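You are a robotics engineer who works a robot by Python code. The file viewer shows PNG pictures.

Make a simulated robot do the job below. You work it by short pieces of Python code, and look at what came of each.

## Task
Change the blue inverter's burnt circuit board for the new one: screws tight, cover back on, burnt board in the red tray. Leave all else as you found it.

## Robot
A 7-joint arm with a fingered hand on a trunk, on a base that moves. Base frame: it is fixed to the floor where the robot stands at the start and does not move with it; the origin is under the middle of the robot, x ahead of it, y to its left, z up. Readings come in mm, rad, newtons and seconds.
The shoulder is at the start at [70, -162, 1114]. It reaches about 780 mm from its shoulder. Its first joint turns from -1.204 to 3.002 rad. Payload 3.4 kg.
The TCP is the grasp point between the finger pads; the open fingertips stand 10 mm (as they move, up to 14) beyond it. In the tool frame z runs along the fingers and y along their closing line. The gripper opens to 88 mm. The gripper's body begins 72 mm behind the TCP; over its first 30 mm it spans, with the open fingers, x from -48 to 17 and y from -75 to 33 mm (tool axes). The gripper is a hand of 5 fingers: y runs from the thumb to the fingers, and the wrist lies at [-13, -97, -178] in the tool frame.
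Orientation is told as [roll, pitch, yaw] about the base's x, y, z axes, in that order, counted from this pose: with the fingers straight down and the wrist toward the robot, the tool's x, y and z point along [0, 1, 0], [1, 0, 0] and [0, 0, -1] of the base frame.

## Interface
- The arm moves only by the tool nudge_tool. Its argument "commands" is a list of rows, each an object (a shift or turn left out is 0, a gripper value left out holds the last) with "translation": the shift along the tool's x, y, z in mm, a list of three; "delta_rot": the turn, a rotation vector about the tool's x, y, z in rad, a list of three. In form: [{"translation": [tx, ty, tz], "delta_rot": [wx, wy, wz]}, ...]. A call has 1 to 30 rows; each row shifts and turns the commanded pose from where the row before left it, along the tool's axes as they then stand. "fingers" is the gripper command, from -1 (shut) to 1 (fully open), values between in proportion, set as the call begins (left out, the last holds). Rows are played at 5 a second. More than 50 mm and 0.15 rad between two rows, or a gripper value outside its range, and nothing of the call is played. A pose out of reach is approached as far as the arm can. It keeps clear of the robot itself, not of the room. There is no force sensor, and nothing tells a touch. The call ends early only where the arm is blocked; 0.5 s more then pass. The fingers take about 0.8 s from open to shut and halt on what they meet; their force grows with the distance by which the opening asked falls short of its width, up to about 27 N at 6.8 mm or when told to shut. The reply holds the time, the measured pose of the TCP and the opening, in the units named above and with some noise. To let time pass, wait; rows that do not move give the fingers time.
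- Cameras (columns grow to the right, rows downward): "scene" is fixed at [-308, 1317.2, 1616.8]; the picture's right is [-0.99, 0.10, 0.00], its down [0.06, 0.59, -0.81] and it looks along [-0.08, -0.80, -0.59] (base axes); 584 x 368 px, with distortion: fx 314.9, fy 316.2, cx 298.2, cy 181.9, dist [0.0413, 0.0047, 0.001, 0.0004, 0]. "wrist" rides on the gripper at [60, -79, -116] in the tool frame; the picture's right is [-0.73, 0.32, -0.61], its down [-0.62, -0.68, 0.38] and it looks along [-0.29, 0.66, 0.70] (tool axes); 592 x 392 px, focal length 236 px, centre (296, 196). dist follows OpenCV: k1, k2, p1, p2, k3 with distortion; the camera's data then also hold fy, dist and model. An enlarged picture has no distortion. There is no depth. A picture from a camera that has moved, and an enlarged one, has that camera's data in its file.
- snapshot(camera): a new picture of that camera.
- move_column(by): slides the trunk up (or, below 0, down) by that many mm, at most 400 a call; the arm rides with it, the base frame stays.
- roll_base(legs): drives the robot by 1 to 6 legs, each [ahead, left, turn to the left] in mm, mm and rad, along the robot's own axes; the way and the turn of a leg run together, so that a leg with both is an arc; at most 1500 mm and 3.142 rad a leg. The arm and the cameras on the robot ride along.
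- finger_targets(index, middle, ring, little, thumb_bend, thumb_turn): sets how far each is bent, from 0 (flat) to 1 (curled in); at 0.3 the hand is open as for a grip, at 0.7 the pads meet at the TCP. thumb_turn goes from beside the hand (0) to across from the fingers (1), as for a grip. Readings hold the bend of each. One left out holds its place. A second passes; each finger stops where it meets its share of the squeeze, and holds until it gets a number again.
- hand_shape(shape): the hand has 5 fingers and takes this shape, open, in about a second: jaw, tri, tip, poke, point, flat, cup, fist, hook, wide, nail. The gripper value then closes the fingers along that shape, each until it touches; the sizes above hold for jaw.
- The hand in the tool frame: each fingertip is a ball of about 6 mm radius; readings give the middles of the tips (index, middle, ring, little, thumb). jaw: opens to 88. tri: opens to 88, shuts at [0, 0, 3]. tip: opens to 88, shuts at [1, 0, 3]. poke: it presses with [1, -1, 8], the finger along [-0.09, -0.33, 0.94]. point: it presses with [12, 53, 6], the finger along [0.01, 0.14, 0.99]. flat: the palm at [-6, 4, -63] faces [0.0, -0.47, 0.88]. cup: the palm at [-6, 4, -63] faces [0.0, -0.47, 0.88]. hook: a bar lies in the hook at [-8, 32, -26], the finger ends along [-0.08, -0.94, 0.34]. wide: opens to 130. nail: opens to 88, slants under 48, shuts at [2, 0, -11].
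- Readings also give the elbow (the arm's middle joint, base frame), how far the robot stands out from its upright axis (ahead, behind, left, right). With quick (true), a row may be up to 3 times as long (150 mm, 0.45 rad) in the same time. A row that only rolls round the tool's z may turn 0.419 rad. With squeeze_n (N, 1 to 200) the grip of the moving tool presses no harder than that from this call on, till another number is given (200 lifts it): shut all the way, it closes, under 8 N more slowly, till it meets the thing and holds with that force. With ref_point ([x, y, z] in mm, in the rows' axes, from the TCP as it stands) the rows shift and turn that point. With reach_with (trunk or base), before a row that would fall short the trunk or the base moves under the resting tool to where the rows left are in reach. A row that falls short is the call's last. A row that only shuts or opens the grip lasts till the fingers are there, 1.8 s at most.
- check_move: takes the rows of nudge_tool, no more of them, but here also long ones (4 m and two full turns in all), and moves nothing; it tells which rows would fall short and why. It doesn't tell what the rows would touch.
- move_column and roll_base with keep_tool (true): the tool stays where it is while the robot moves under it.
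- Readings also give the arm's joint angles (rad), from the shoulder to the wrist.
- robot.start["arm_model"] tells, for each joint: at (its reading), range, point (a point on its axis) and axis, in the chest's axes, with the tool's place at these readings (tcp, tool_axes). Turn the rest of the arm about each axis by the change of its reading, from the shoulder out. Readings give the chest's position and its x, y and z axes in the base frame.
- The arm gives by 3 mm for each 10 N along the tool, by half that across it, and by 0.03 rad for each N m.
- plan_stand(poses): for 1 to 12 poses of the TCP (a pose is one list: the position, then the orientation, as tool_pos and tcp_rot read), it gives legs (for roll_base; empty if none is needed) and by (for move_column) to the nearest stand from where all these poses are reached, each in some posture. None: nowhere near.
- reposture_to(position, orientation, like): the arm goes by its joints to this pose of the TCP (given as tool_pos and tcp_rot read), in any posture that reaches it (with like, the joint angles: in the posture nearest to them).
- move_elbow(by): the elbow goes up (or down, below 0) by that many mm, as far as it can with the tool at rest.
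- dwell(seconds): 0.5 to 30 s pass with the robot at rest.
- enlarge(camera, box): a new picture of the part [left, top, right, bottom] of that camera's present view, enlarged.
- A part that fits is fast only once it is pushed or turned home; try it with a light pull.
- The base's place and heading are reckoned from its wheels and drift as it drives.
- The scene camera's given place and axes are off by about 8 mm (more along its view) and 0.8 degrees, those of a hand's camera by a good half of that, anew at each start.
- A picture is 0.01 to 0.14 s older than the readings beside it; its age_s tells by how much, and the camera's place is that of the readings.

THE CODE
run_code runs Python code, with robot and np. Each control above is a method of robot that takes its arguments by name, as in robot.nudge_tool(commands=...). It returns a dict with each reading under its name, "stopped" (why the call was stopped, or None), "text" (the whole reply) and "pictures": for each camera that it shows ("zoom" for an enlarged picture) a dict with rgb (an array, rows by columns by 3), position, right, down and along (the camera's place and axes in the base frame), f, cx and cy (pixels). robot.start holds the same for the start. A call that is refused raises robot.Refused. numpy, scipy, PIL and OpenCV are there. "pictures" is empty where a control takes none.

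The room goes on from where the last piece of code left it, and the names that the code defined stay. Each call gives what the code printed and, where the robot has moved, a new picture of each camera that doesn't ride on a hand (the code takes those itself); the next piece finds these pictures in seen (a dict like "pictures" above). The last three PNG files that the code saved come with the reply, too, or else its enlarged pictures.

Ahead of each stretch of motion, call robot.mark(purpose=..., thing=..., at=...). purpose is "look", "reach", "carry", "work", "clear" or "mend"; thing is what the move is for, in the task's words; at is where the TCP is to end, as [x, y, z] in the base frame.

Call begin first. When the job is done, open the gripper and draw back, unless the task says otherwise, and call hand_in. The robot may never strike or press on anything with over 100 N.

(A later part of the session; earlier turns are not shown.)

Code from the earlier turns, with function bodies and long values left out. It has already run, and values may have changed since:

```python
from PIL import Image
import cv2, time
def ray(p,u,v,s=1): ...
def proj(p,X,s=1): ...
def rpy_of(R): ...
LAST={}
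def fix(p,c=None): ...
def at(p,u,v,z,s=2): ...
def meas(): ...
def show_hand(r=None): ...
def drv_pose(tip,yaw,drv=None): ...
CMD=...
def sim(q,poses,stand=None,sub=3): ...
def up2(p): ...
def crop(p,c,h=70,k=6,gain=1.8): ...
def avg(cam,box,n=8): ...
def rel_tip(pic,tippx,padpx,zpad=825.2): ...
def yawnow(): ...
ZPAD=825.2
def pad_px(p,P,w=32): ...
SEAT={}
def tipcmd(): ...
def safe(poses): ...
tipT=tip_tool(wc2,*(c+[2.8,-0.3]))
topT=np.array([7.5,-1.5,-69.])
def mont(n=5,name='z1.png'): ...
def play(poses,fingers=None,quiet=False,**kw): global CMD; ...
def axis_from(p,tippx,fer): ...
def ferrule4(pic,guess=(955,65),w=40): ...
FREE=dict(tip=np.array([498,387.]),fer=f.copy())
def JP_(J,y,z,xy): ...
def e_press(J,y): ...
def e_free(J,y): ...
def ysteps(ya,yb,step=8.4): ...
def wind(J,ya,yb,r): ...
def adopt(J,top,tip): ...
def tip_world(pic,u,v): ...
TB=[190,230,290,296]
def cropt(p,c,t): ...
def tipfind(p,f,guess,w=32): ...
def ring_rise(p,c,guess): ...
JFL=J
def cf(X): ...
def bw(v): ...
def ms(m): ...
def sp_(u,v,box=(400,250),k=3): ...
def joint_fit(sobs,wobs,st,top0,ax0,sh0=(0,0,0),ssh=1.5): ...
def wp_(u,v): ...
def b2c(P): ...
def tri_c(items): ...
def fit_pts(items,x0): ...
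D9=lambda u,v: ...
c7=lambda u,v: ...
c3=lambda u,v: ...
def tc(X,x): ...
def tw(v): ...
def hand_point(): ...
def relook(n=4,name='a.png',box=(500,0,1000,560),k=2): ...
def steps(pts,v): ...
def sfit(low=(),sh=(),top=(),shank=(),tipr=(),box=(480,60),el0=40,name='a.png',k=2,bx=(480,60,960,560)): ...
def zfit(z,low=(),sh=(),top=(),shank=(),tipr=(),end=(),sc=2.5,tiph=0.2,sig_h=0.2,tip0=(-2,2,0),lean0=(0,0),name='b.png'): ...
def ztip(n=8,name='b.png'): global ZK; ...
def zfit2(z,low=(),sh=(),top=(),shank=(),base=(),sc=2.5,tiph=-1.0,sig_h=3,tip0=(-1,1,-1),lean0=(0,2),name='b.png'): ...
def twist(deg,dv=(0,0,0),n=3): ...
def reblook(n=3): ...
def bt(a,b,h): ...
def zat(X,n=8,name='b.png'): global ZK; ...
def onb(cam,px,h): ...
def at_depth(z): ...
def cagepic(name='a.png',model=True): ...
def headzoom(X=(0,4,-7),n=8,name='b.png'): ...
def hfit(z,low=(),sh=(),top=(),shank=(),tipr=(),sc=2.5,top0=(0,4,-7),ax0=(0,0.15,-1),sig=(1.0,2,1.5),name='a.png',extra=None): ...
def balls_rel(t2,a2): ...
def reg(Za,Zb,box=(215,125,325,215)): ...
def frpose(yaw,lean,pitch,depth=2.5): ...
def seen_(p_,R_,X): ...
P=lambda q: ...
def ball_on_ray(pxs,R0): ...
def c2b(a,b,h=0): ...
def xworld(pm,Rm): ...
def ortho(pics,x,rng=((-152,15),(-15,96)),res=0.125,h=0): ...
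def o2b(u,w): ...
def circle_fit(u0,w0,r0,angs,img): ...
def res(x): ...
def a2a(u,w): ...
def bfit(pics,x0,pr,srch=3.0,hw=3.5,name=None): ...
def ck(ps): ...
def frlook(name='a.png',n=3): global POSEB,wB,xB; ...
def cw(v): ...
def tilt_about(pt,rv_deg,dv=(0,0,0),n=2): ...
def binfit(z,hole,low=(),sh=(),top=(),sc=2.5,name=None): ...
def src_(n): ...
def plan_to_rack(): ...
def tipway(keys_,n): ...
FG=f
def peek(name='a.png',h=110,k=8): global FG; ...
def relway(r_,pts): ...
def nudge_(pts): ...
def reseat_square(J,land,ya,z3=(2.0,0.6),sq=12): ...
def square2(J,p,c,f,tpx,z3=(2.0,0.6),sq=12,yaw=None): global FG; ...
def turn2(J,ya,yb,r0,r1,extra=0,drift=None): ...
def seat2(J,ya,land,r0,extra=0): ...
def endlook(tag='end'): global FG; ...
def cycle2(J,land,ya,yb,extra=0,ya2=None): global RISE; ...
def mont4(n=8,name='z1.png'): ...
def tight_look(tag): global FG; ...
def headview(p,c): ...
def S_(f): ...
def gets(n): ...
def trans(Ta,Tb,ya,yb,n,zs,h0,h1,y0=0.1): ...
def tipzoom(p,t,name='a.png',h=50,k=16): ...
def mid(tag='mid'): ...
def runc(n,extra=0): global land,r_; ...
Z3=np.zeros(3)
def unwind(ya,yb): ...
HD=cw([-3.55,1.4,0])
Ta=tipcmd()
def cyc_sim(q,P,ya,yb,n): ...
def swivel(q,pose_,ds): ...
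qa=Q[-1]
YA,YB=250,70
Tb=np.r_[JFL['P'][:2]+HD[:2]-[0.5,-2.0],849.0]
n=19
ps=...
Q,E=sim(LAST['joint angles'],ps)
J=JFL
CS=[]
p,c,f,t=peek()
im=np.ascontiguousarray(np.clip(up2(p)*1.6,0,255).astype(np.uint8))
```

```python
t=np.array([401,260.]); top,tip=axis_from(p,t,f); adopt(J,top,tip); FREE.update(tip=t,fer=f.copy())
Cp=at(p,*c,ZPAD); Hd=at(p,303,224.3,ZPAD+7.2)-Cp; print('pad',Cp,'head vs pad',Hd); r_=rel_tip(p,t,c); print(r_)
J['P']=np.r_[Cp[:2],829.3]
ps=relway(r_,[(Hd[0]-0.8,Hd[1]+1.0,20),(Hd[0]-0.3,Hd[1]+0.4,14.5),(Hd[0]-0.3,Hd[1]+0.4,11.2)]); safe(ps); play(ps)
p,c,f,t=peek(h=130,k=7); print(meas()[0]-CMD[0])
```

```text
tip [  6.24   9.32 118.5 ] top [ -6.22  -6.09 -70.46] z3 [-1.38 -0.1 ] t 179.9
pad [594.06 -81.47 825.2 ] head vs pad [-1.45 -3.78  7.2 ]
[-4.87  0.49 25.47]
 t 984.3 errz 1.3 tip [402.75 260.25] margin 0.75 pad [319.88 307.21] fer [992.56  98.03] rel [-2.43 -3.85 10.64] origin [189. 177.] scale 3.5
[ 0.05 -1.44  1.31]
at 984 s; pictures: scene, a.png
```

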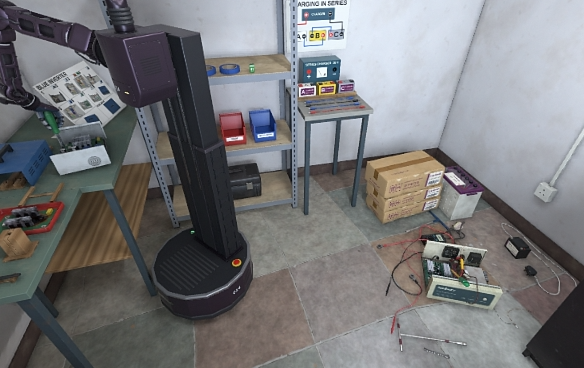

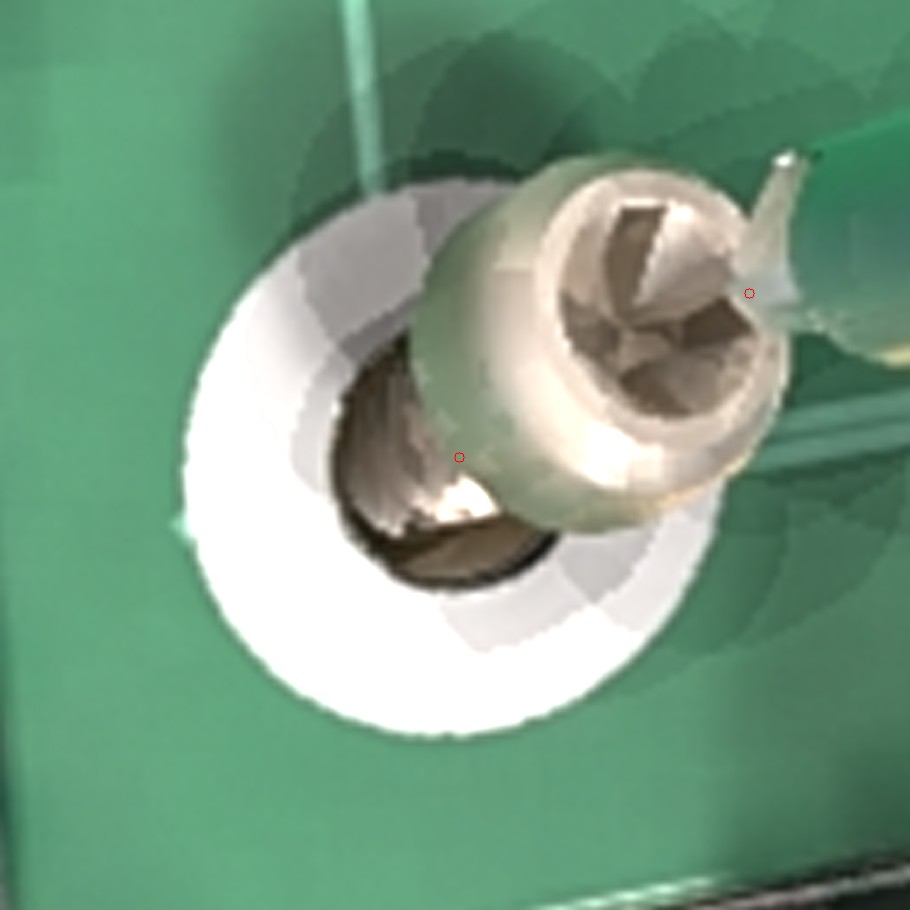

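```python
robot.mark(purpose='work',thing='far left screw',at=[float(x) for x in CMD[0]+[2.5,4.5,-12]])
nudge_([(0.7,0.4,-1.5),(0.8,0.5,-3.2),(0.8,0.5,-4.3)])
p,c,f,t=peek(h=130,k=7); print(meas()[0]-CMD[0],rel_tip(p,np.array([399,258.4])+1.5*(f-[992.56,98.03]),c))
```

```text
t 985.3 errz 0.7 tip [388.25 268.62] margin 0.18 pad [351.6  296.56] fer [997.56 100.28] rel [-0.55 -2.11  5.61] origin [221. 166.] scale 3.5
[-1.15 -0.04  0.71] [-2.01 -3.1   5.55]
at 985 s; pictures: scene, a.png
```

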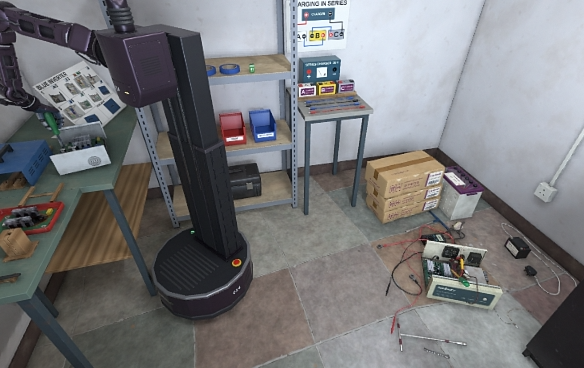

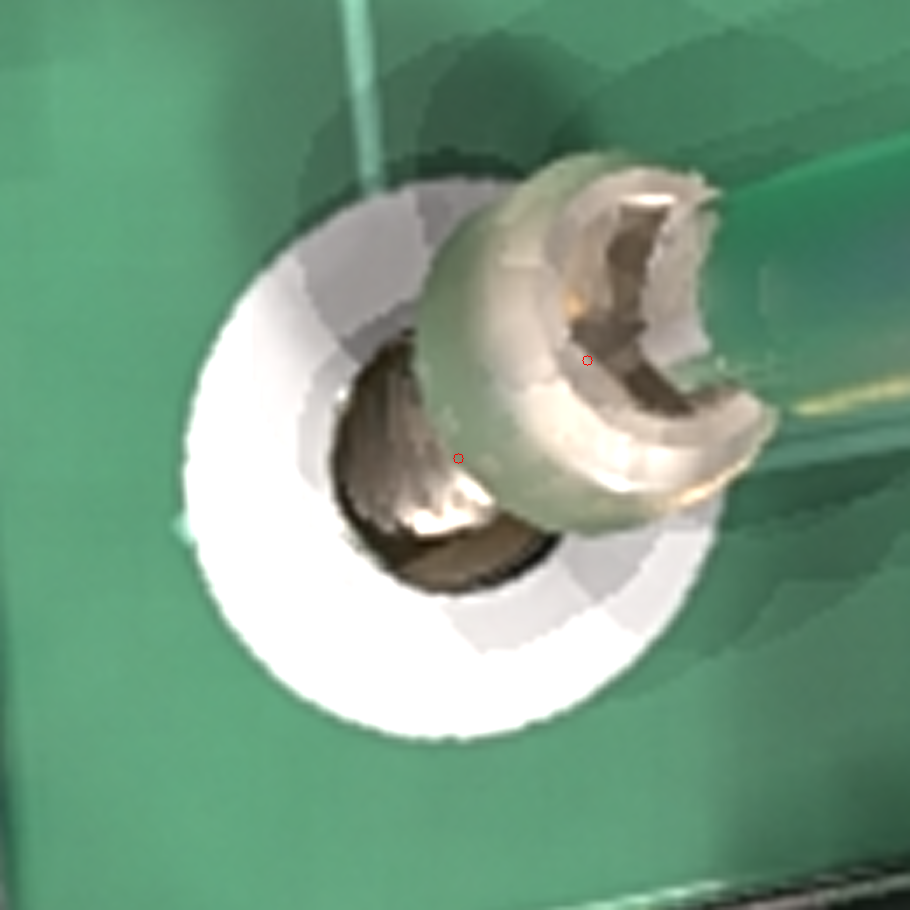

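```python
nudge_([(0.5,0.8,0.3),(1.1,1.7,0.45),(1.7,2.6,0.5),(2.0,3.2,0.5)])
p,c,f,t=peek(h=130,k=7); print(meas()[0]-CMD[0],rel_tip(p,np.array([399,258.4])+1.5*(f-[992.56,98.03]),c))
```

```text
t 986.6 errz -0.3 tip [402.88 262.12] margin 0.16 pad [383.65 267.87] fer [997.31  99.28] rel [0.5  0.16 5.73] origin [253. 137.] scale 3.5
[ 0.35  0.36 -0.29] [ 0.25 -0.07  5.71]
at 987 s; pictures: scene, a.png
```

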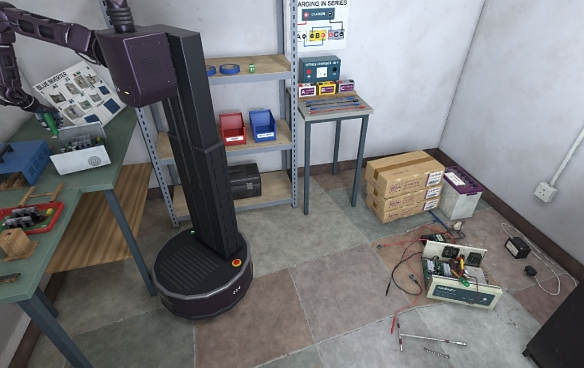

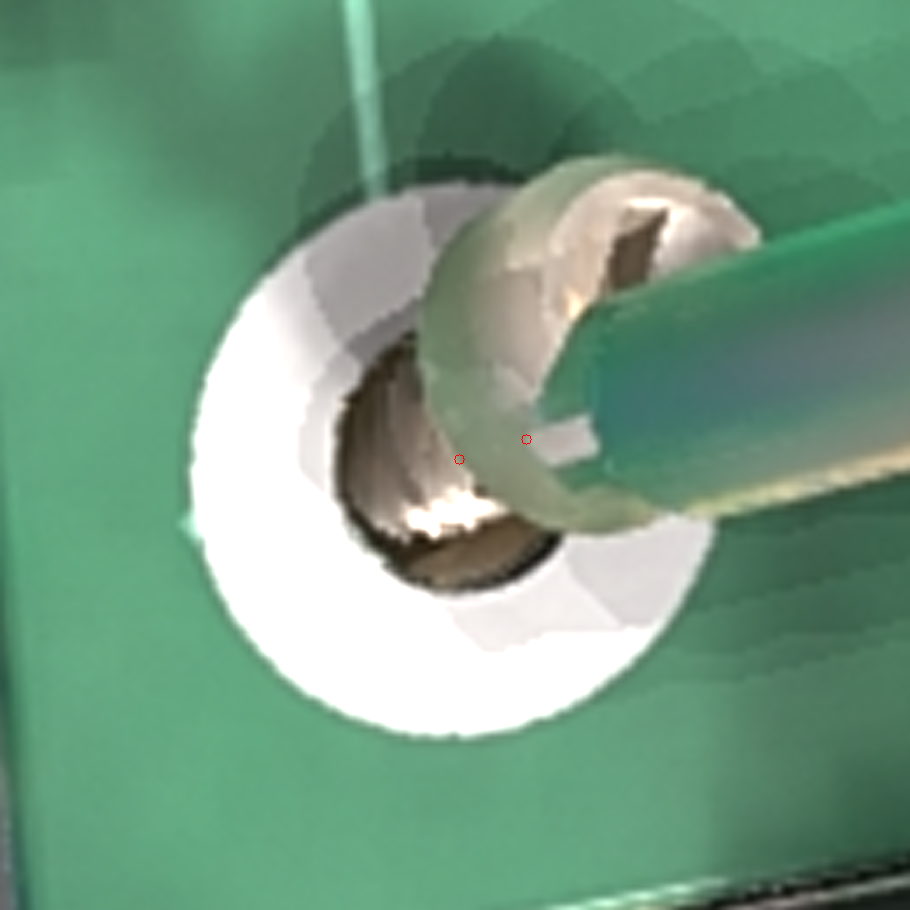

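```python
from scipy.optimize import least_squares
def pad3d(p,c,R=7.0,dbg=False):
    """pad centre in the world from its outline alone (depth from size)"""
    f_=fix(p); a=cv2.GaussianBlur(up2(p),(0,0),0.8); g=a[...,0]+a[...,2]; C=at(p,*c,ZPAD)
    pts=[]
    for th in np.radians(np.arange(0,360,3.)):
        u=np.array([np.cos(th),np.sin(th),0]); q0=np.array(proj(f_,C+R*u,2)); n_=np.array(proj(f_,C+(R+0.1)*u,2))-q0; n_/=np.linalg.norm(n_)
        s=np.arange(-5,5.01,0.25); X=(q0+s[:,None]*n_).astype(np.float32); v=cv2.remap(g,X[None,:,0],X[None,:,1],cv2.INTER_LINEAR)[0]
        rgb_o=a[int(X[-1,1]),int(X[-1,0])]; rgb_i=a[int(X[0,1]),int(X[0,0])]
        if rgb_o[1]<1.25*rgb_o[0] or rgb_i[1]>1.08*rgb_i[0] or v[:4].mean()<1.5*v[-4:].mean(): continue
        m=(v[:4].mean()+v[-4:].mean())/2; k=np.argmax(v<m)
        if k==0: continue
        pts.append(q0+n_*(s[k-1]+0.25*(v[k-1]-m)/(v[k-1]-v[k])))
    pts=np.array(pts); rays=[ray(f_,*q,2) for q in pts]; o=rays[0][0]; D=np.array([r[1] for r in rays])
    def res(x):
        X=o+D*((x[2]-o[2])/D[:,2])[:,None]; return np.linalg.norm(X[:,:2]-x[:2],axis=1)-R
    s=least_squares(res,C,loss='soft_l1',f_scale=0.03); return s.x,len(pts),np.std(s.fun)
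X,n_,sd=pad3d(SEAT['pic'],SEAT['pad']); print('NL touch',X,n_,sd,'tip-pad',tip_world(SEAT['pic'],366,256)-X)
for i in range(3):
    p=avg('wrist',TB,6); c,_,_=pad_px(p,J['P'],w=45); X,n_,sd=pad3d(p,c); print('now',X,n_,sd,'tip-pad',tip_world(p,403,262)-X, 'plain',rel_tip(p,(403,262),c))
```

```text
NL touch [ 467.93 -133.87  822.61] 98 0.040878760710757404 tip-pad [0.04 0.64 1.94]
now [592.74 -81.39 823.13] 91 0.053610516789255526 tip-pad [1.3  0.62 7.8 ] plain [0.49 0.14 5.73]
now [592.74 -81.39 823.13] 91 0.05351645646895149 tip-pad [1.3  0.62 7.8 ] plain [0.49 0.14 5.73]
now [592.74 -81.39 823.13] 91 0.05323190406800658 tip-pad [1.3  0.62 7.8 ] plain [0.49 0.14 5.73]
at 987 s; pictures: 4496_zoom.png, 4497_zoom.png, 4498_zoom.png
```

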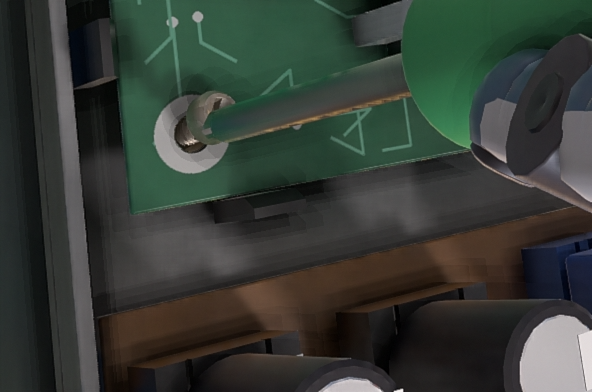

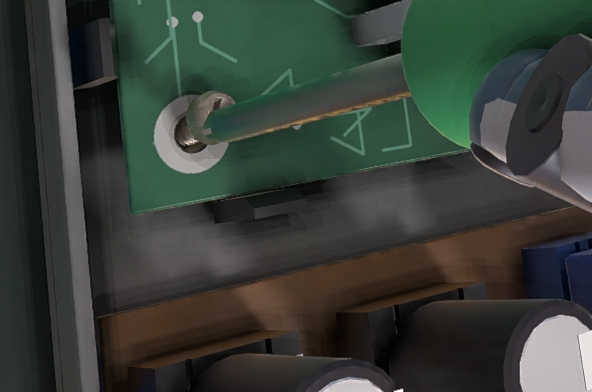

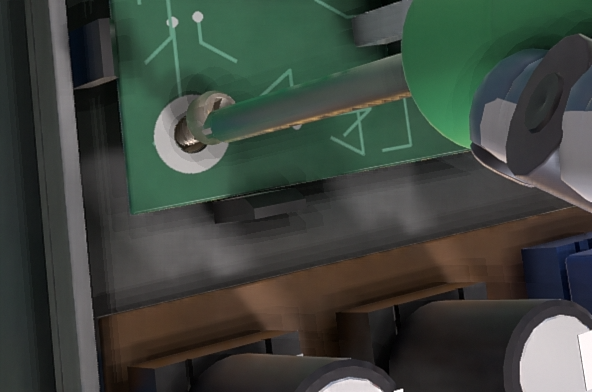

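```python
FREE.update(tip=np.array([404.5,262.]),fer=f.copy())
def peek3(name='a.png',h=130,k=7,tip=None):
    global FG
    p=avg('wrist',TB,6); f=ferrule4(p,guess=FG,w=25); FG=f; t=FREE['tip']+1.5*(f-FREE['fer']) if tip is None else np.array(tip,float); c,_,_=pad_px(p,J['P'],w=45)
    X,n_,sd=pad3d(p,c); r=tip_world(p,*t)-X; print(' pad',c,'fer',f,'tip',t,'true rel',r,'n',n_,'err',meas()[0]-CMD[0],'origin',np.floor(c)-h,'scale',k/2)
    im=np.ascontiguousarray(crop(p,c,h=h,k=k,gain=1.5))
    for q in (t,c): cv2.circle(im,tuple(int(x) for x in (q-(np.floor(c)-h)+.5)*k/2),5,(255,0,0),1)
    Image.fromarray(im).save(name); return p,c,f,r
robot.mark(purpose='mend',thing='far left screw',at=[float(x) for x in CMD[0]+[-2.6,-4.0,-2]])
nudge_([(0,0,2),(-1.5,-2.3,2.6),(-2.6,-4.0,2.0),(-2.6,-4.0,0.2),(-2.6,-4.0,-1.0)])
p,c,f,r=peek3()
```

```text
t 987.9 errz 0.2 pad [339.39 311.77] fer [997.56 100.28] tip [404.88 263.5 ] true rel [-1.98 -4.09  7.15] n 92 err [-0.25 -2.64  0.21] origin [209. 181.] scale 3.5
at 988 s; pictures: scene, a.png
```

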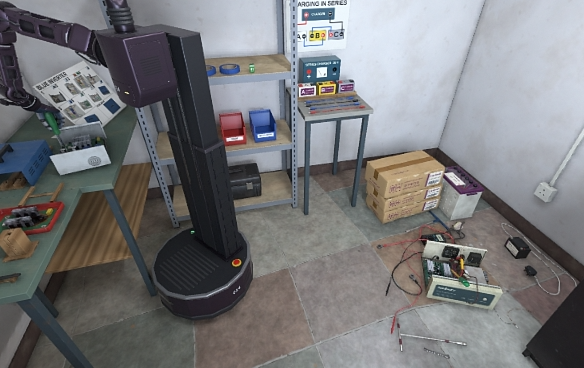

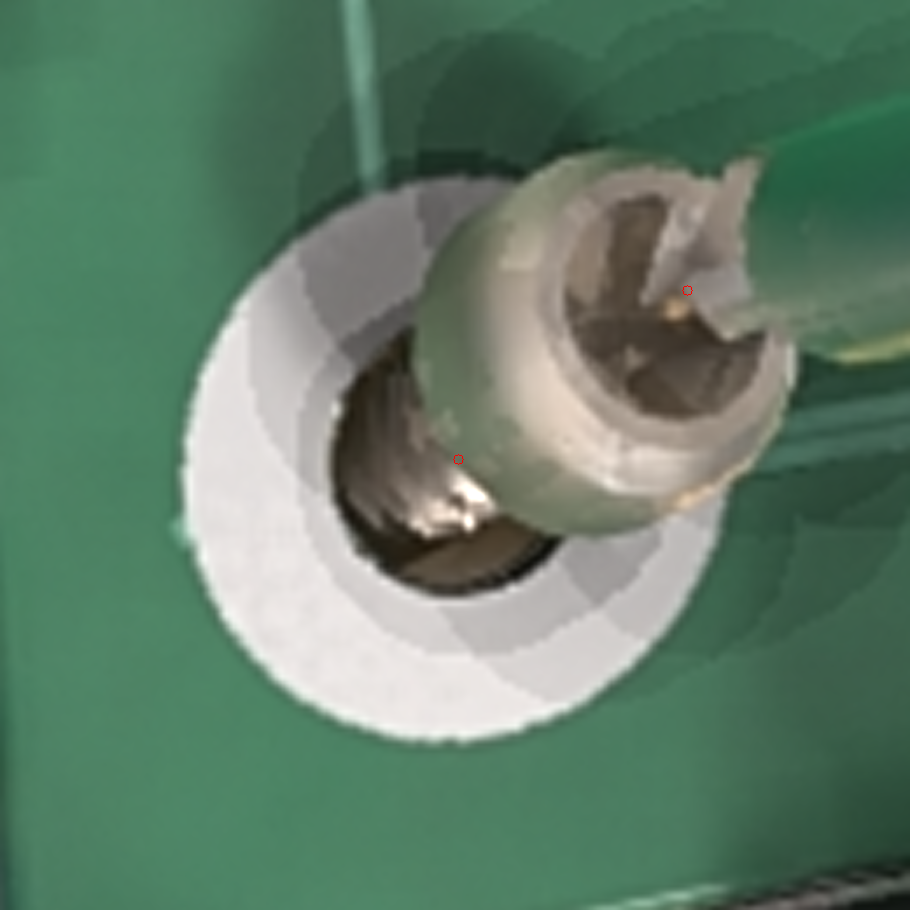

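```python
robot.mark(purpose='work',thing='far left screw',at=[float(x) for x in CMD[0]+[1.8,4.2,-10]])
nudge_([(0.3,0.4,-1.0),(0.5,0.8,-2.0)])
p,c,f,r=peek3()
```

```text
t 988.5 errz 1.3 pad [359.28 297.46] fer [997.56 100.03] tip [404.88 263.12] true rel [-1.5  -2.98  4.66] n 93 err [-1.65 -2.94  1.31] origin [229. 167.] scale 3.5
at 989 s; pictures: scene, a.png
```

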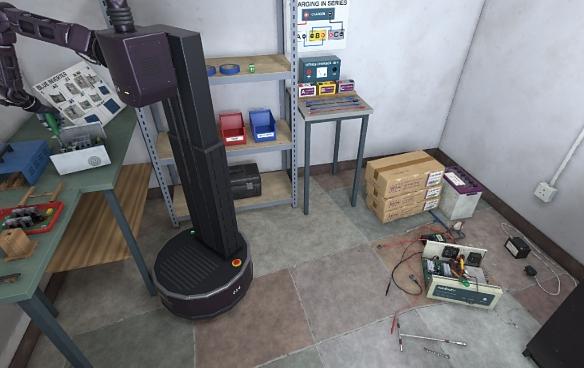

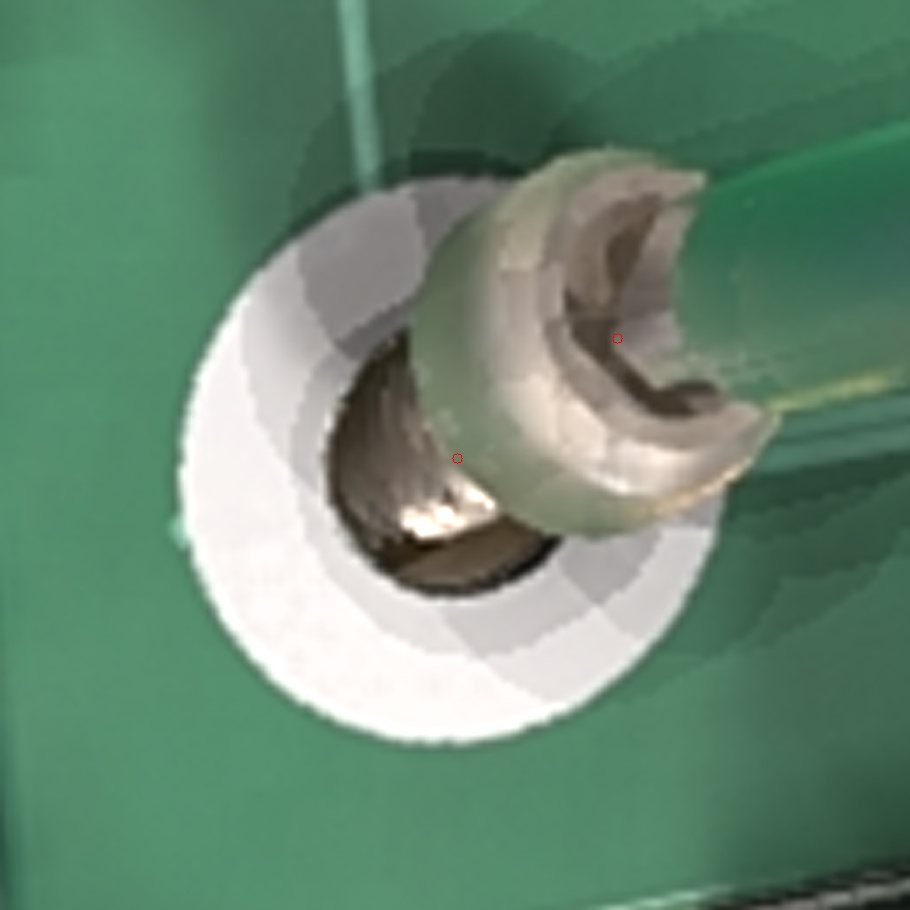

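```python
nudge_([(0.4,0.8,0.0),(0.9,1.7,0.0)])
p,c,f,r=peek3()
```

```text
t 989.1 errz -0.2 pad [380.67 281.32] fer [995.56 101.53] tip [401.88 265.38] true rel [ 0.06 -0.91  4.5 ] n 100 err [ 0.45 -2.04 -0.19] origin [250. 151.] scale 3.5
at 989 s; pictures: scene, a.png
```

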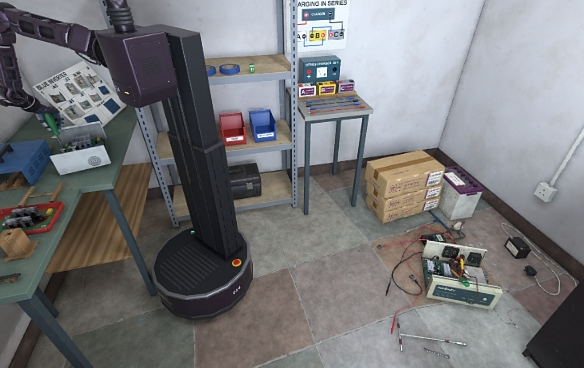

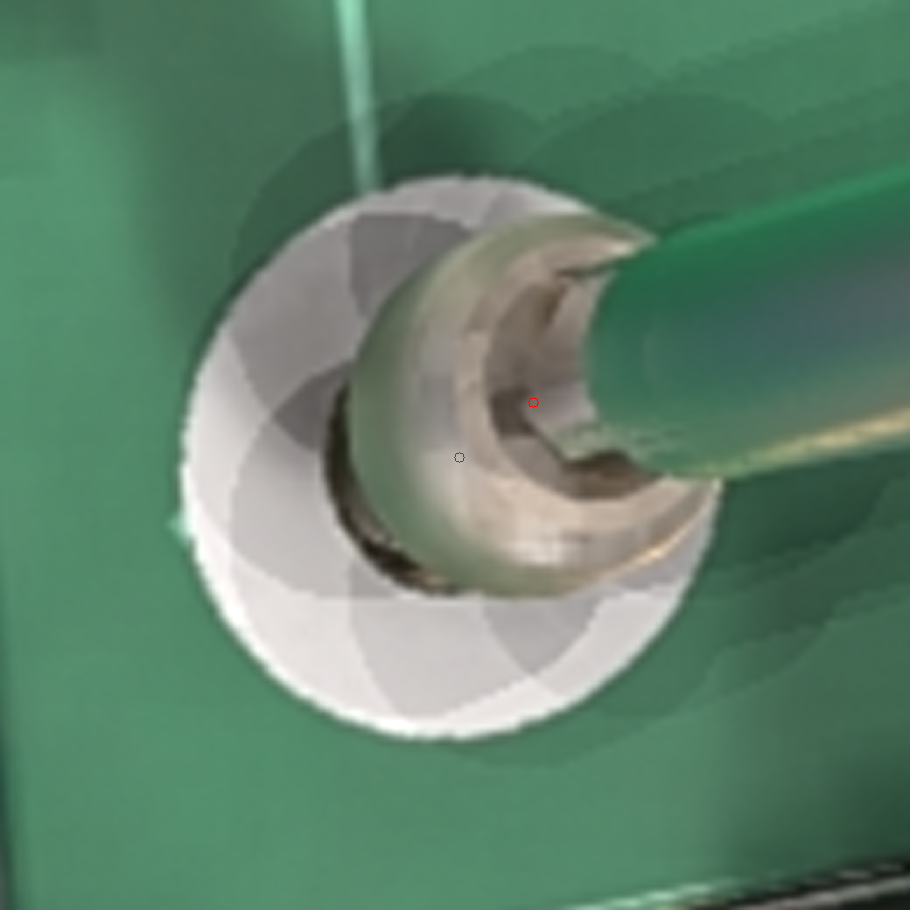

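```python
nudge_([(0.15,0.6,0.0),(0.3,1.1,0.0)])
p,c,f,r=peek3()
```

```text
t 989.8 errz -0.7 pad [384.76 268.86] fer [997.56 104.78] tip [404.88 270.25] true rel [-0.14  0.61  4.66] n 100 err [-0.35 -1.94 -0.69] origin [254. 138.] scale 3.5
at 990 s; pictures: scene, a.png
```

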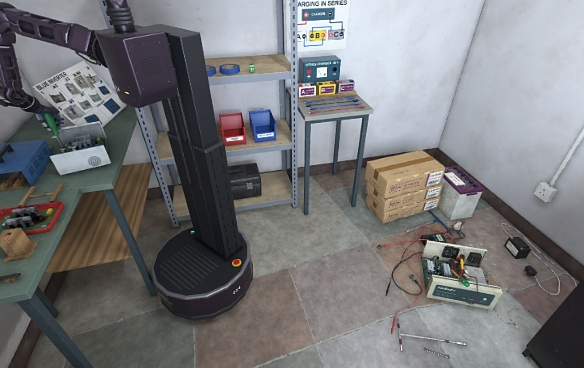

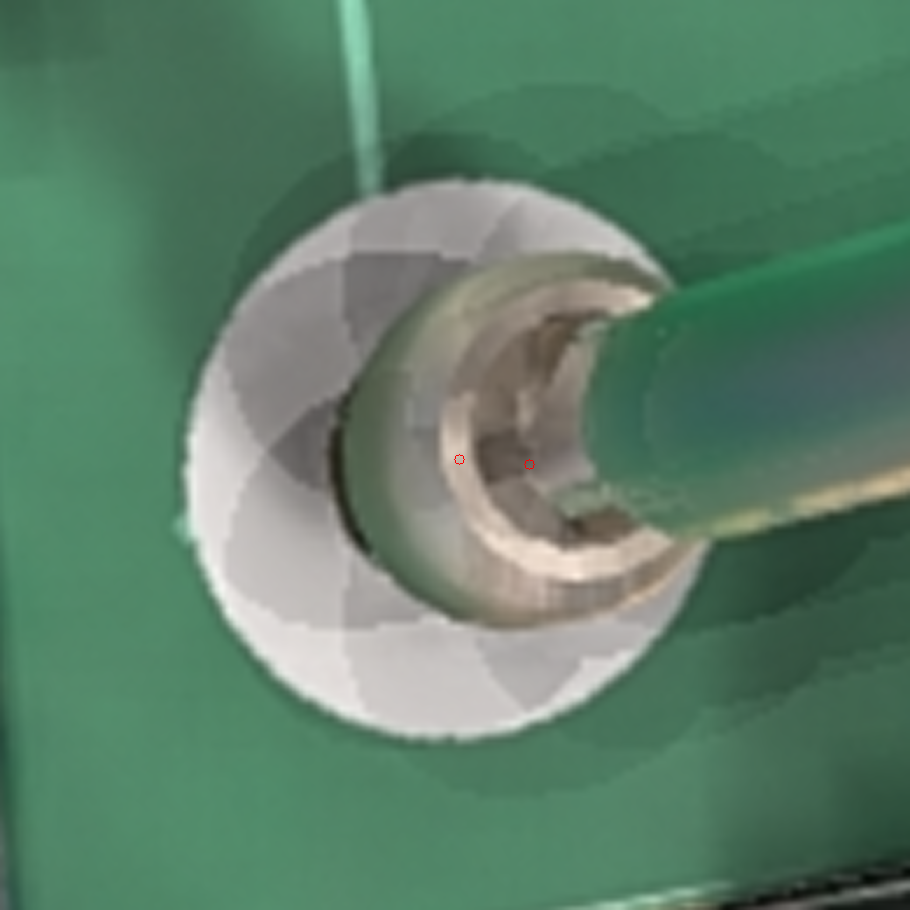

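```python
top,tip=axis_from(p,FREE['tip']+1.5*(f-FREE['fer']),f); FREE.update(tip=FREE['tip']+1.5*(f-FREE['fer']),fer=f.copy()); adopt(J,top,tip)
Tn=tipcmd(); print(Tn, JP_(J,250,0,Tn[:2])[0]-CMD[0])
nudge_([(0.1,-0.1,-1.5),(0.1,-0.2,-3.5)])
p,c,f,r=peek3()
```

```text
tip [  5.45   8.76 118.5 ] top [ -6.58  -6.05 -70.54] z3 [-1.9  -0.29] t 179.9
[592.21 -79.54 828.09] [-0.77  0.73 -3.06]
 t 990.5 errz 3.7 pad [383.55 274.77] fer [998.56 104.78] tip [406.38 270.25] true rel [-0.53 -0.08  3.86] n 100 err [-0.05 -1.94  3.71] origin [253. 144.] scale 3.5
at 990 s; pictures: scene, a.png
```

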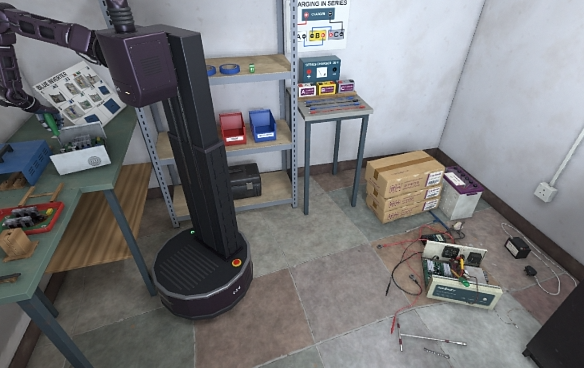

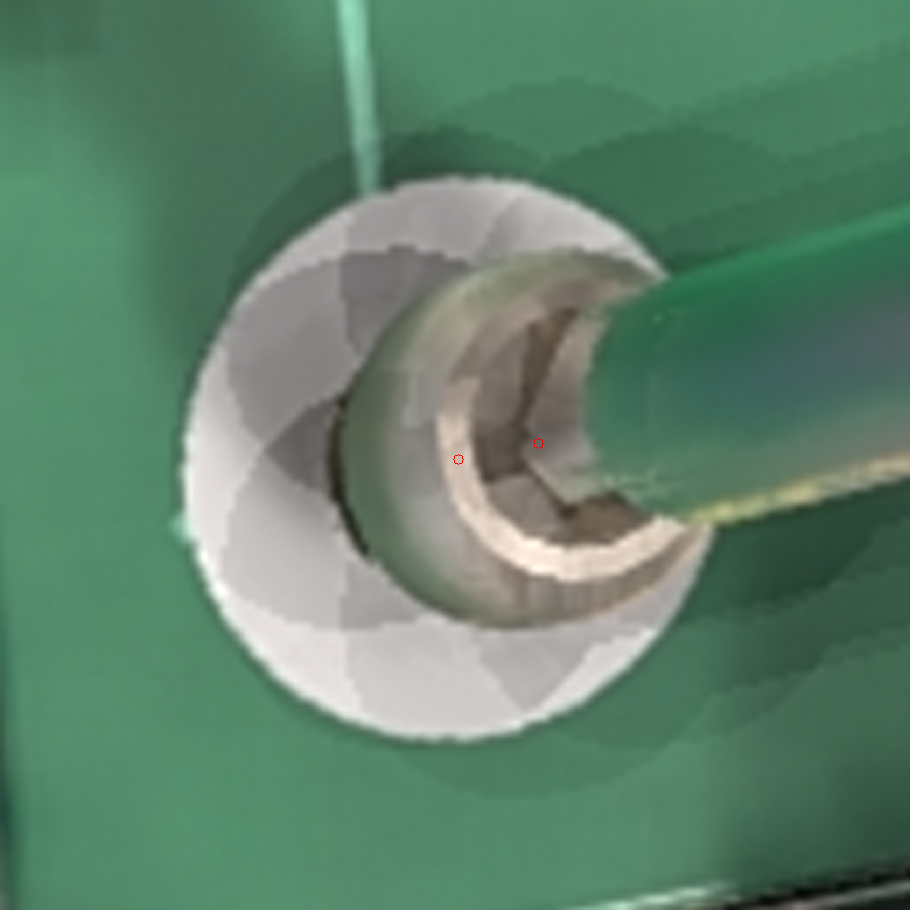

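```python
J['P']=np.array([592.7,-81.4,829.3]); J['zp']=817.8; J['lift']=15.0; RISE=3.2
J['ey']=np.array([70,130,190,250.]); J['ep']=np.array([[2.0,-2.0],[1.5,-2.3],[0.8,-2.2],[0.2,-1.8]]); J['ef']=np.array([[2.5,-1.5],[2,-1.5],[1,-1.5],[0.4,-1.5]])
def mid3(tag='mid',name='a.png'):
    global FG
    p=avg('wrist',TB,5); f=ferrule4(p,guess=FG,w=25); FG=f; c,_,_=pad_px(p,J['P'],w=45); X,n_,sd=pad3d(p,c); d=tip_world(p,*FREE['tip'])-X
    print(' ',tag,'yaw %.0f'%yawnow(),'fer',f,'free tip - pad',d,'n',n_,'err',meas()[0]-CMD[0],'pad',X,'ring',np.round(ring_rise(p,c,RISE),2),LAST['joint angles']); Image.fromarray(crop(p,c,h=110,k=7,gain=1.6)).save(name); return p,c,f,d
ps=[JP_(J,250,RISE,J['P'][:2]-e_press(J,250))]+turn2(J,250,190,RISE,RISE-0.13,drift=Z3); print(np.round(ps[0][0]-CMD[0],1)); safe(ps); play(ps)
p,c,f,d=mid3()
```

```text
[-0.6  0.9 -3.6]
 t 992.9 errz 6.9  mid yaw -170 fer [1001.81  110.03] free tip - pad [-0.79 -0.54  2.8 ] n 98 err [-2.75 -1.26  6.9 ] pad [592.41 -81.45 825.18] ring [4.13 0.3 ] [-0.986, 2.035, -0.276, 1.377, -0.49, 1.075, -0.073]
at 993 s; pictures: scene, a.png
```

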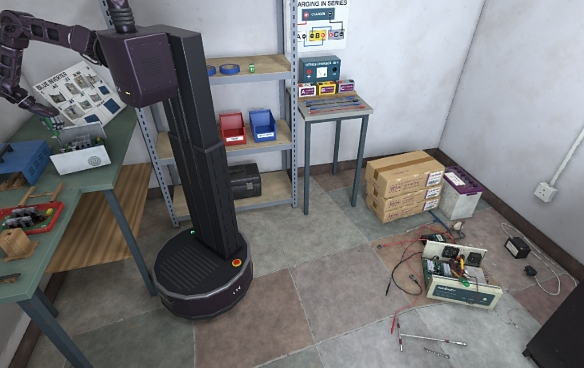

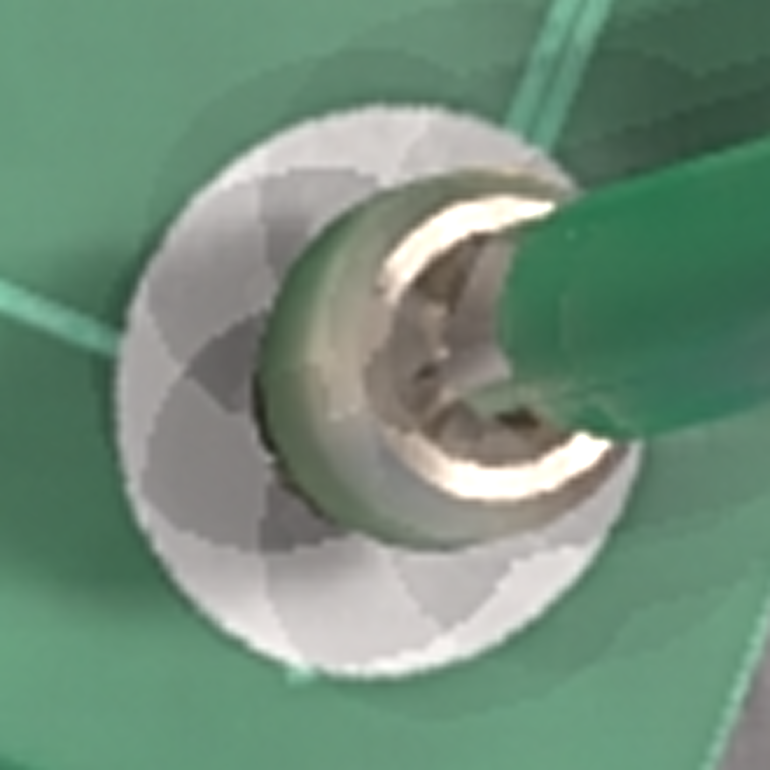

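```python
J['ep']=np.array([[0.8,-2.0],[0.3,-2.8],[0.1,-2.6],[0.2,-1.8]])
ps=turn2(J,190,130,RISE-0.13,RISE-0.27,drift=Z3); safe(ps); play(ps); p,c,f,d=mid3(name='b.png')
if np.linalg.norm(d[:2])<2.5:
    J['ep'][1]+=0.8*d[:2]; J['ep'][0]+=0.8*d[:2]
    ps=turn2(J,130,70,RISE-0.27,RISE-0.4,drift=Z3); safe(ps); play(ps); RISE-=0.4; p,c,f,d=mid3('end')
```

```text
t 994.8 errz 6.0  mid yaw 130 fer [994.06  98.03] free tip - pad [0.4  1.   2.17] n 100 err [-0.77 -0.86  6.04] pad [592.94 -80.51 824.71] ring [2.73 0.32] [-0.663, 1.887, -0.599, 1.386, -0.002, 0.949, 0.401]
 t 996.7 errz 6.1  end yaw 70 fer [996.31 100.28] free tip - pad [ 0.64 -0.2   3.28] n 99 err [-0.2   0.4   6.07] pad [591.99 -78.95 822.91] ring [2.39 0.03] [-0.155, 1.913, -1.15, 1.731, 0.86, 0.445, 0.438]
at 997 s; pictures: scene, b.png, a.png
```

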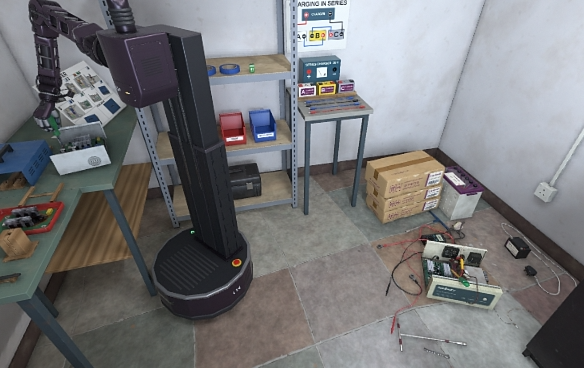

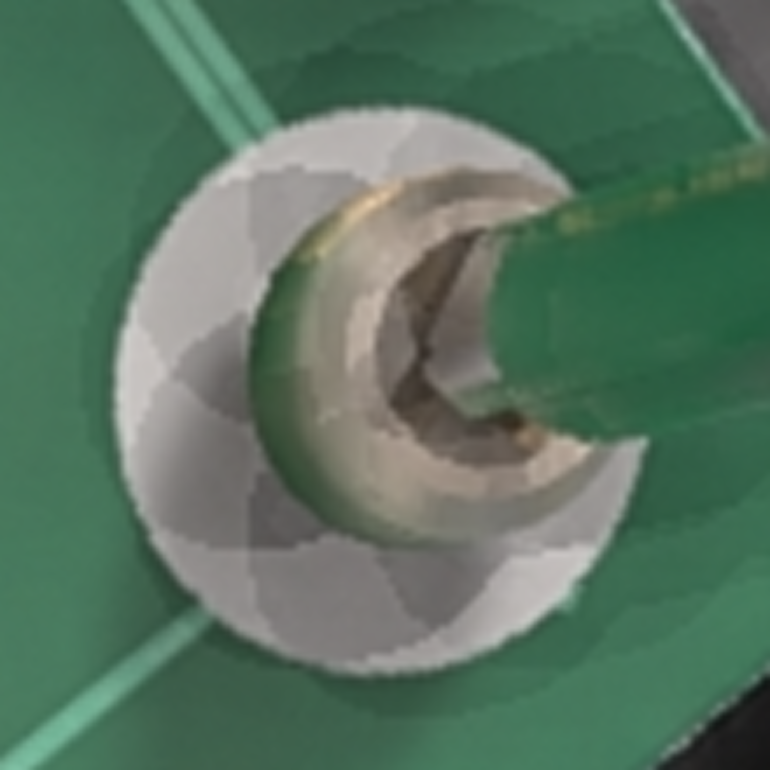

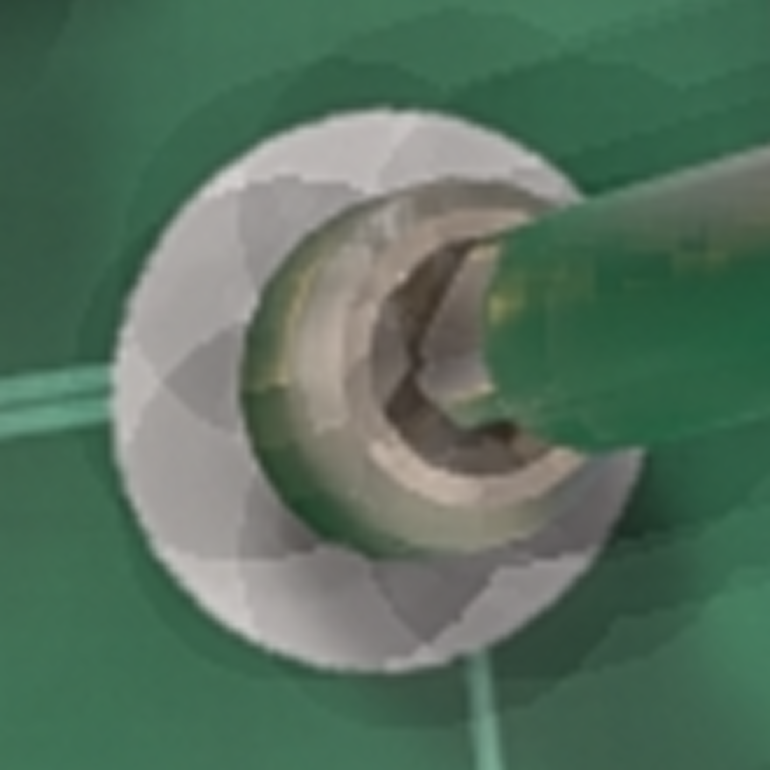

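```python
J['ep'][0]+=[0.5,-0.2]; J['lift']=18.0
wind(J,70,250,RISE); show_hand(); print(LAST['joint angles'])
def look3(tag=''):
    global FG
    p=avg('wrist',TB,5); f=ferrule4(p,guess=FG,w=30); FG=f; c,_,_=pad_px(p,J['P'],w=45); tg=FREE['tip']+1.5*(f-FREE['fer']); t,m=tipfind(p,f,tg,w=20); X,n_,sd=pad3d(p,c); FREE['m']=m
    r=tip_world(p,*t)-X; rr=ring_rise(p,c,RISE+0.7)
    print(f'\n {tag} fer',f,'tip',t,'pred',tg.round(0),'m %.2f'%m,'rel',r,'n',n_,'ring %.2f'%rr[0],'err',meas()[0]-CMD[0],[LAST['fingertips'][i][:2] for i in (0,1,4)],LAST['width'])
    CS.append(cv2.resize(cropt(p,c+[25,0],t),(288,288),interpolation=cv2.INTER_AREA)); return p,c,f,t,r
CS=[]; p,c,f,t,r=look3('free'); Image.fromarray(cropt(p,c+[25,0],t)).save('a.png')
```

```text
t 1002.0 errz 2.8 bend [0.69, 0.65, 0.7, 0.7, 0.62, 1.0] tips [[6.3, 7.4, 3.6], [-10.3, 12.4, 4.0], [-23.3, 6.9, -0.2], [-36.1, 8.0, -10.0], [0.0, -14.9, 2.9]] w 12.2
[-0.939, 2.279, -0.403, 1.731, -1.052, 0.744, -0.4]

 free fer [1009.56  110.78] tip [414.88 280.25] pred [423. 279.] m 0.02 rel [-1.73  0.96 16.29] n 120 ring 3.93 err [-0.28 -1.9   2.77] [[6.3, 7.4], [-10.3, 12.4], [0.0, -14.9]] 12.2
at 1002 s; pictures: scene, a.png
```

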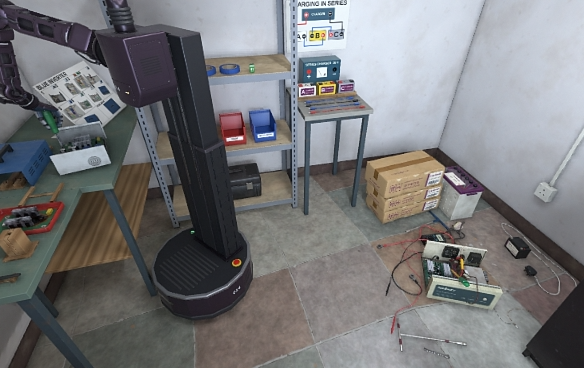

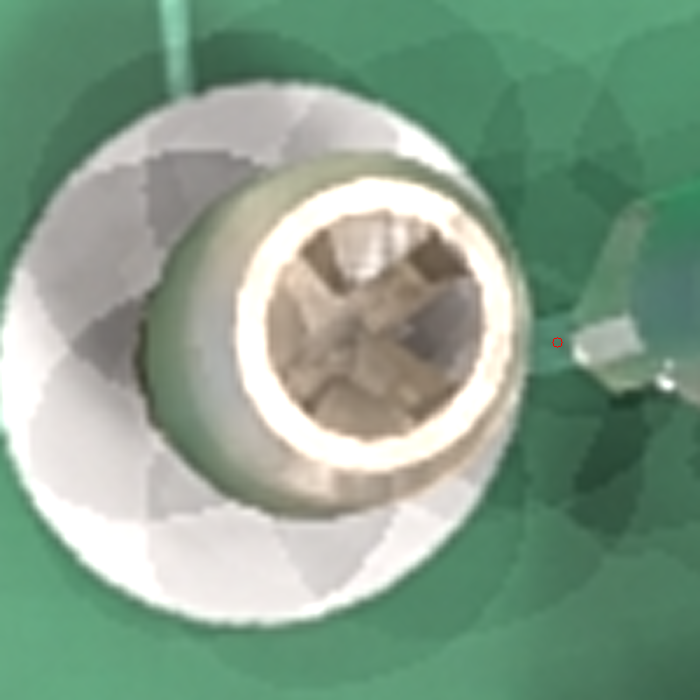

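```python
def aim3(p,c,f,t,goal=(-0.2,0.0)):
    X,_,_=pad3d(p,c); r=tip_world(p,*t)-X; FREE.update(tip=np.array(t,float),fer=f.copy()); top,tip=axis_from(p,t,f); adopt(J,top,tip)
    now=tipcmd(); land=now[:2]+np.array(goal)-r[:2]; zt=now[2]-(r[2]-1.4-RISE); print('  rel',r,'land',land,'zt %.1f'%zt); return land,zt
def seat3(ya,land,zt,extra=0):
    Tn=tipcmd(); z=lambda v: v-J['zp']; Tp=(land+J['P'][:2]-e_press(J,ya))/2
    return [JP_(J,ya,z(max(Tn[2]-2,zt+5)),0.15*Tn[:2]+0.85*land),JP_(J,ya,z(zt+3.5),land),JP_(J,ya,z(zt+0.5),land),JP_(J,ya,z(zt-2.5),land),JP_(J,ya,RISE-extra,Tp)]
def wind3(ya,yb):
    P=J['P'][:2]; L=J['lift']; dz=lambda y: np.interp(y,[70,190,250],[0,-2,-4.5])
    ps=[JP_(J,ya,RISE+L*0.5,P-(e_press(J,ya)+e_free(J,ya))/2),JP_(J,ya,RISE+L,P-e_free(J,ya))]+[JP_(J,y,RISE+L+dz(y),P-e_free(J,y)) for y,u in ysteps(ya,yb)]
    safe(ps); return play(ps)
land,zt=aim3(p,c,f,(420,282.5))
ps=seat3(250,land,zt); safe(ps); play(ps); p,c,f,d=mid3('seated')
```

```text
tip [  3.72   8.62 118.5 ] top [ -6.61  -5.63 -70.68] z3 [-2.59 -0.08] t 180.2
  rel [-2.23  1.03 16.31] land [592.75 -80.22] zt 826.6
 t 1003.3 errz 7.3  seated yaw -110 fer [1013.31  123.28] free tip - pad [ 0.04 -1.22  3.2 ] n 101 err [-0.11 -2.57  7.26] pad [592.62 -80.72 825.39] ring [4.09 0.01] [-1.012, 2.271, -0.36, 1.695, -1.065, 0.73, -0.379]
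at 1003 s; pictures: scene, a.png
```

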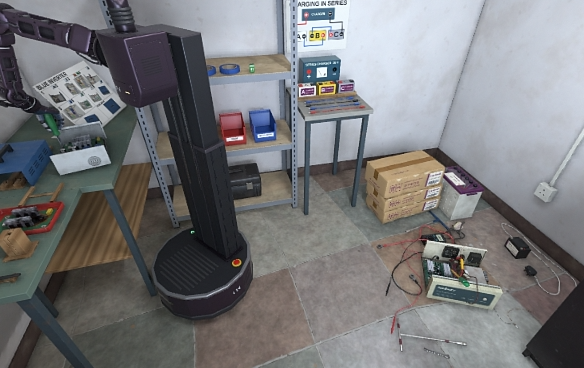

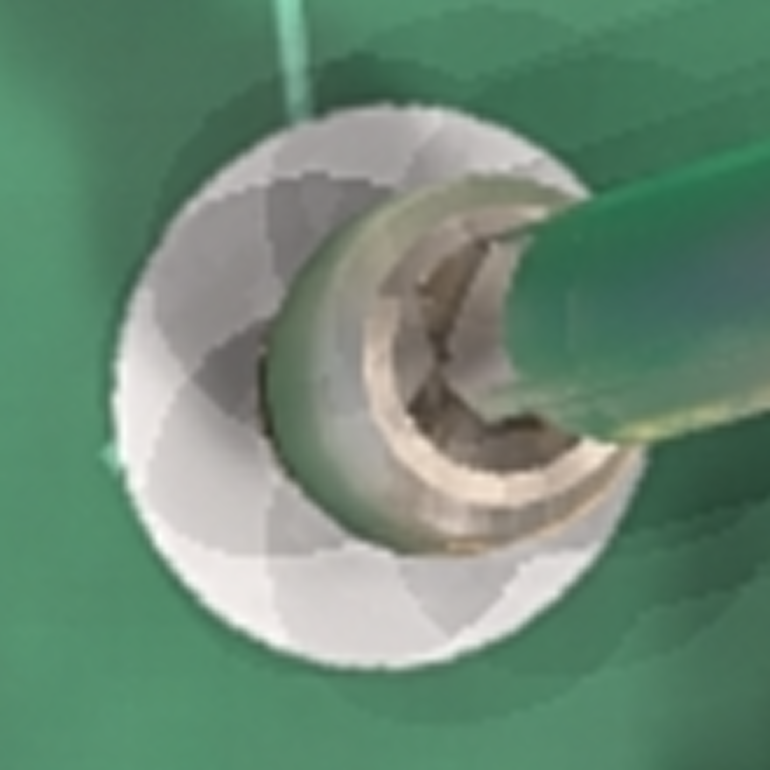

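```python
J['ep'][3]=[0.2,-2.4]; GOAL=(-0.2,0.5)
def seatcheck():
    global FG
    p=avg('wrist',TB,2); f=ferrule4(p,guess=FG,w=30); FG=f; c,_,_=pad_px(p,J['P'],w=45); X,_,_=pad3d(p,c); d=tip_world(p,*(FREE['tip']+1.5*(f-FREE['fer'])))-X
    CS.append(crop(p,c+[12,-4],h=80,k=3.6,gain=1.6)); print('  seat',d); return np.linalg.norm(d[:2]-[-0.3,0])<1.7 and d[2]<RISE+2.6
def stroke3():
    global RISE,land,zt,p,c,f,t,r
    ps=turn2(J,YA,YB,RISE,RISE-0.4); safe(ps); play(ps); RISE-=0.4; endlook(); wind3(YB,YA)
    p,c,f,t,r=look3('RISE %.1f'%RISE); tg=FREE['tip']+1.5*(f-FREE['fer'])
    if FREE['m']<0.15 or np.linalg.norm(t-tg)>14: t=(t+tg)/2; print('  blended')
    land,zt=aim3(p,c,f,t,GOAL); z3=(topT+(tipT-topT)*(3-topT[2])/(tipT-topT)[2])[:2]; print('  q',LAST['joint angles'])
    return z3[0]>-4.8 and abs(LAST['fingertips'][4][0])<4.8 and LAST['width']>10.3 and np.linalg.norm(r[:2])<5.5
def run3(n,seated=False):
    for i in range(n):
        if not(seated and i==0):
            ps=seat3(YA,land,zt); safe(ps); play(ps)
            if not seatcheck(): print('SEAT?'); return
        if not stroke3(): print('CHECK'); return
CS=[]; run3(2,seated=True); mont(5)
```

```text
t 1008.1 errz 7.7  end fer [1011.56  105.53] tip-pad [14.  0.] err [-1.2  2. ] cross 56
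 t 1013.2 errz 1.0
 RISE 2.4 fer [1015.31  114.03] tip [430.62 281.38] pred [429. 287.] m 0.55 rel [-2.87 -0.07 10.34] n 112 ring 3.46 err [-0.88 -1.08  0.96] [[5.7, 8.2], [-9.5, 12.4], [0.0, -14.9]] 12.1
tip [  2.97   9.24 118.5 ] top [ -6.78  -6.09 -70.63] z3 [-2.98 -0.12] t 180.4
  rel [-2.87 -0.07 10.34] land [594.05 -79.66] zt 827.2
  q [-0.962, 2.274, -0.391, 1.73, -1.072, 0.731, -0.377]
 t 1014.4 errz 7.2  seat [-1.1   0.04  3.04]
 t 1019.2 errz 8.6  end fer [1020.06  113.03] tip-pad [16. -2.] err [-2.1  2. ] cross 52
 t 1024.5 errz 1.0
 RISE 2.0 fer [1027.56  125.28] tip [450.   295.25] pred [449. 298.] m 0.81 rel [-3.2   0.62  8.94] n 108 ring 3.16 err [ 0.48 -2.99  1.05] [[5.0, 6.7], [-9.3, 11.8], [1.3, -15.1]] 14.4
tip [  0.82   9.2  118.5 ] top [ -6.78  -6.31 -70.71] z3 [-3.82 -0.27] t 180.7
  rel [-3.2   0.62  8.94] land [593.3  -79.25] zt 827.9
  q [-0.958, 2.267, -0.391, 1.728, -1.079, 0.73, -0.37]
at 1024 s; pictures: scene, z1.png
```

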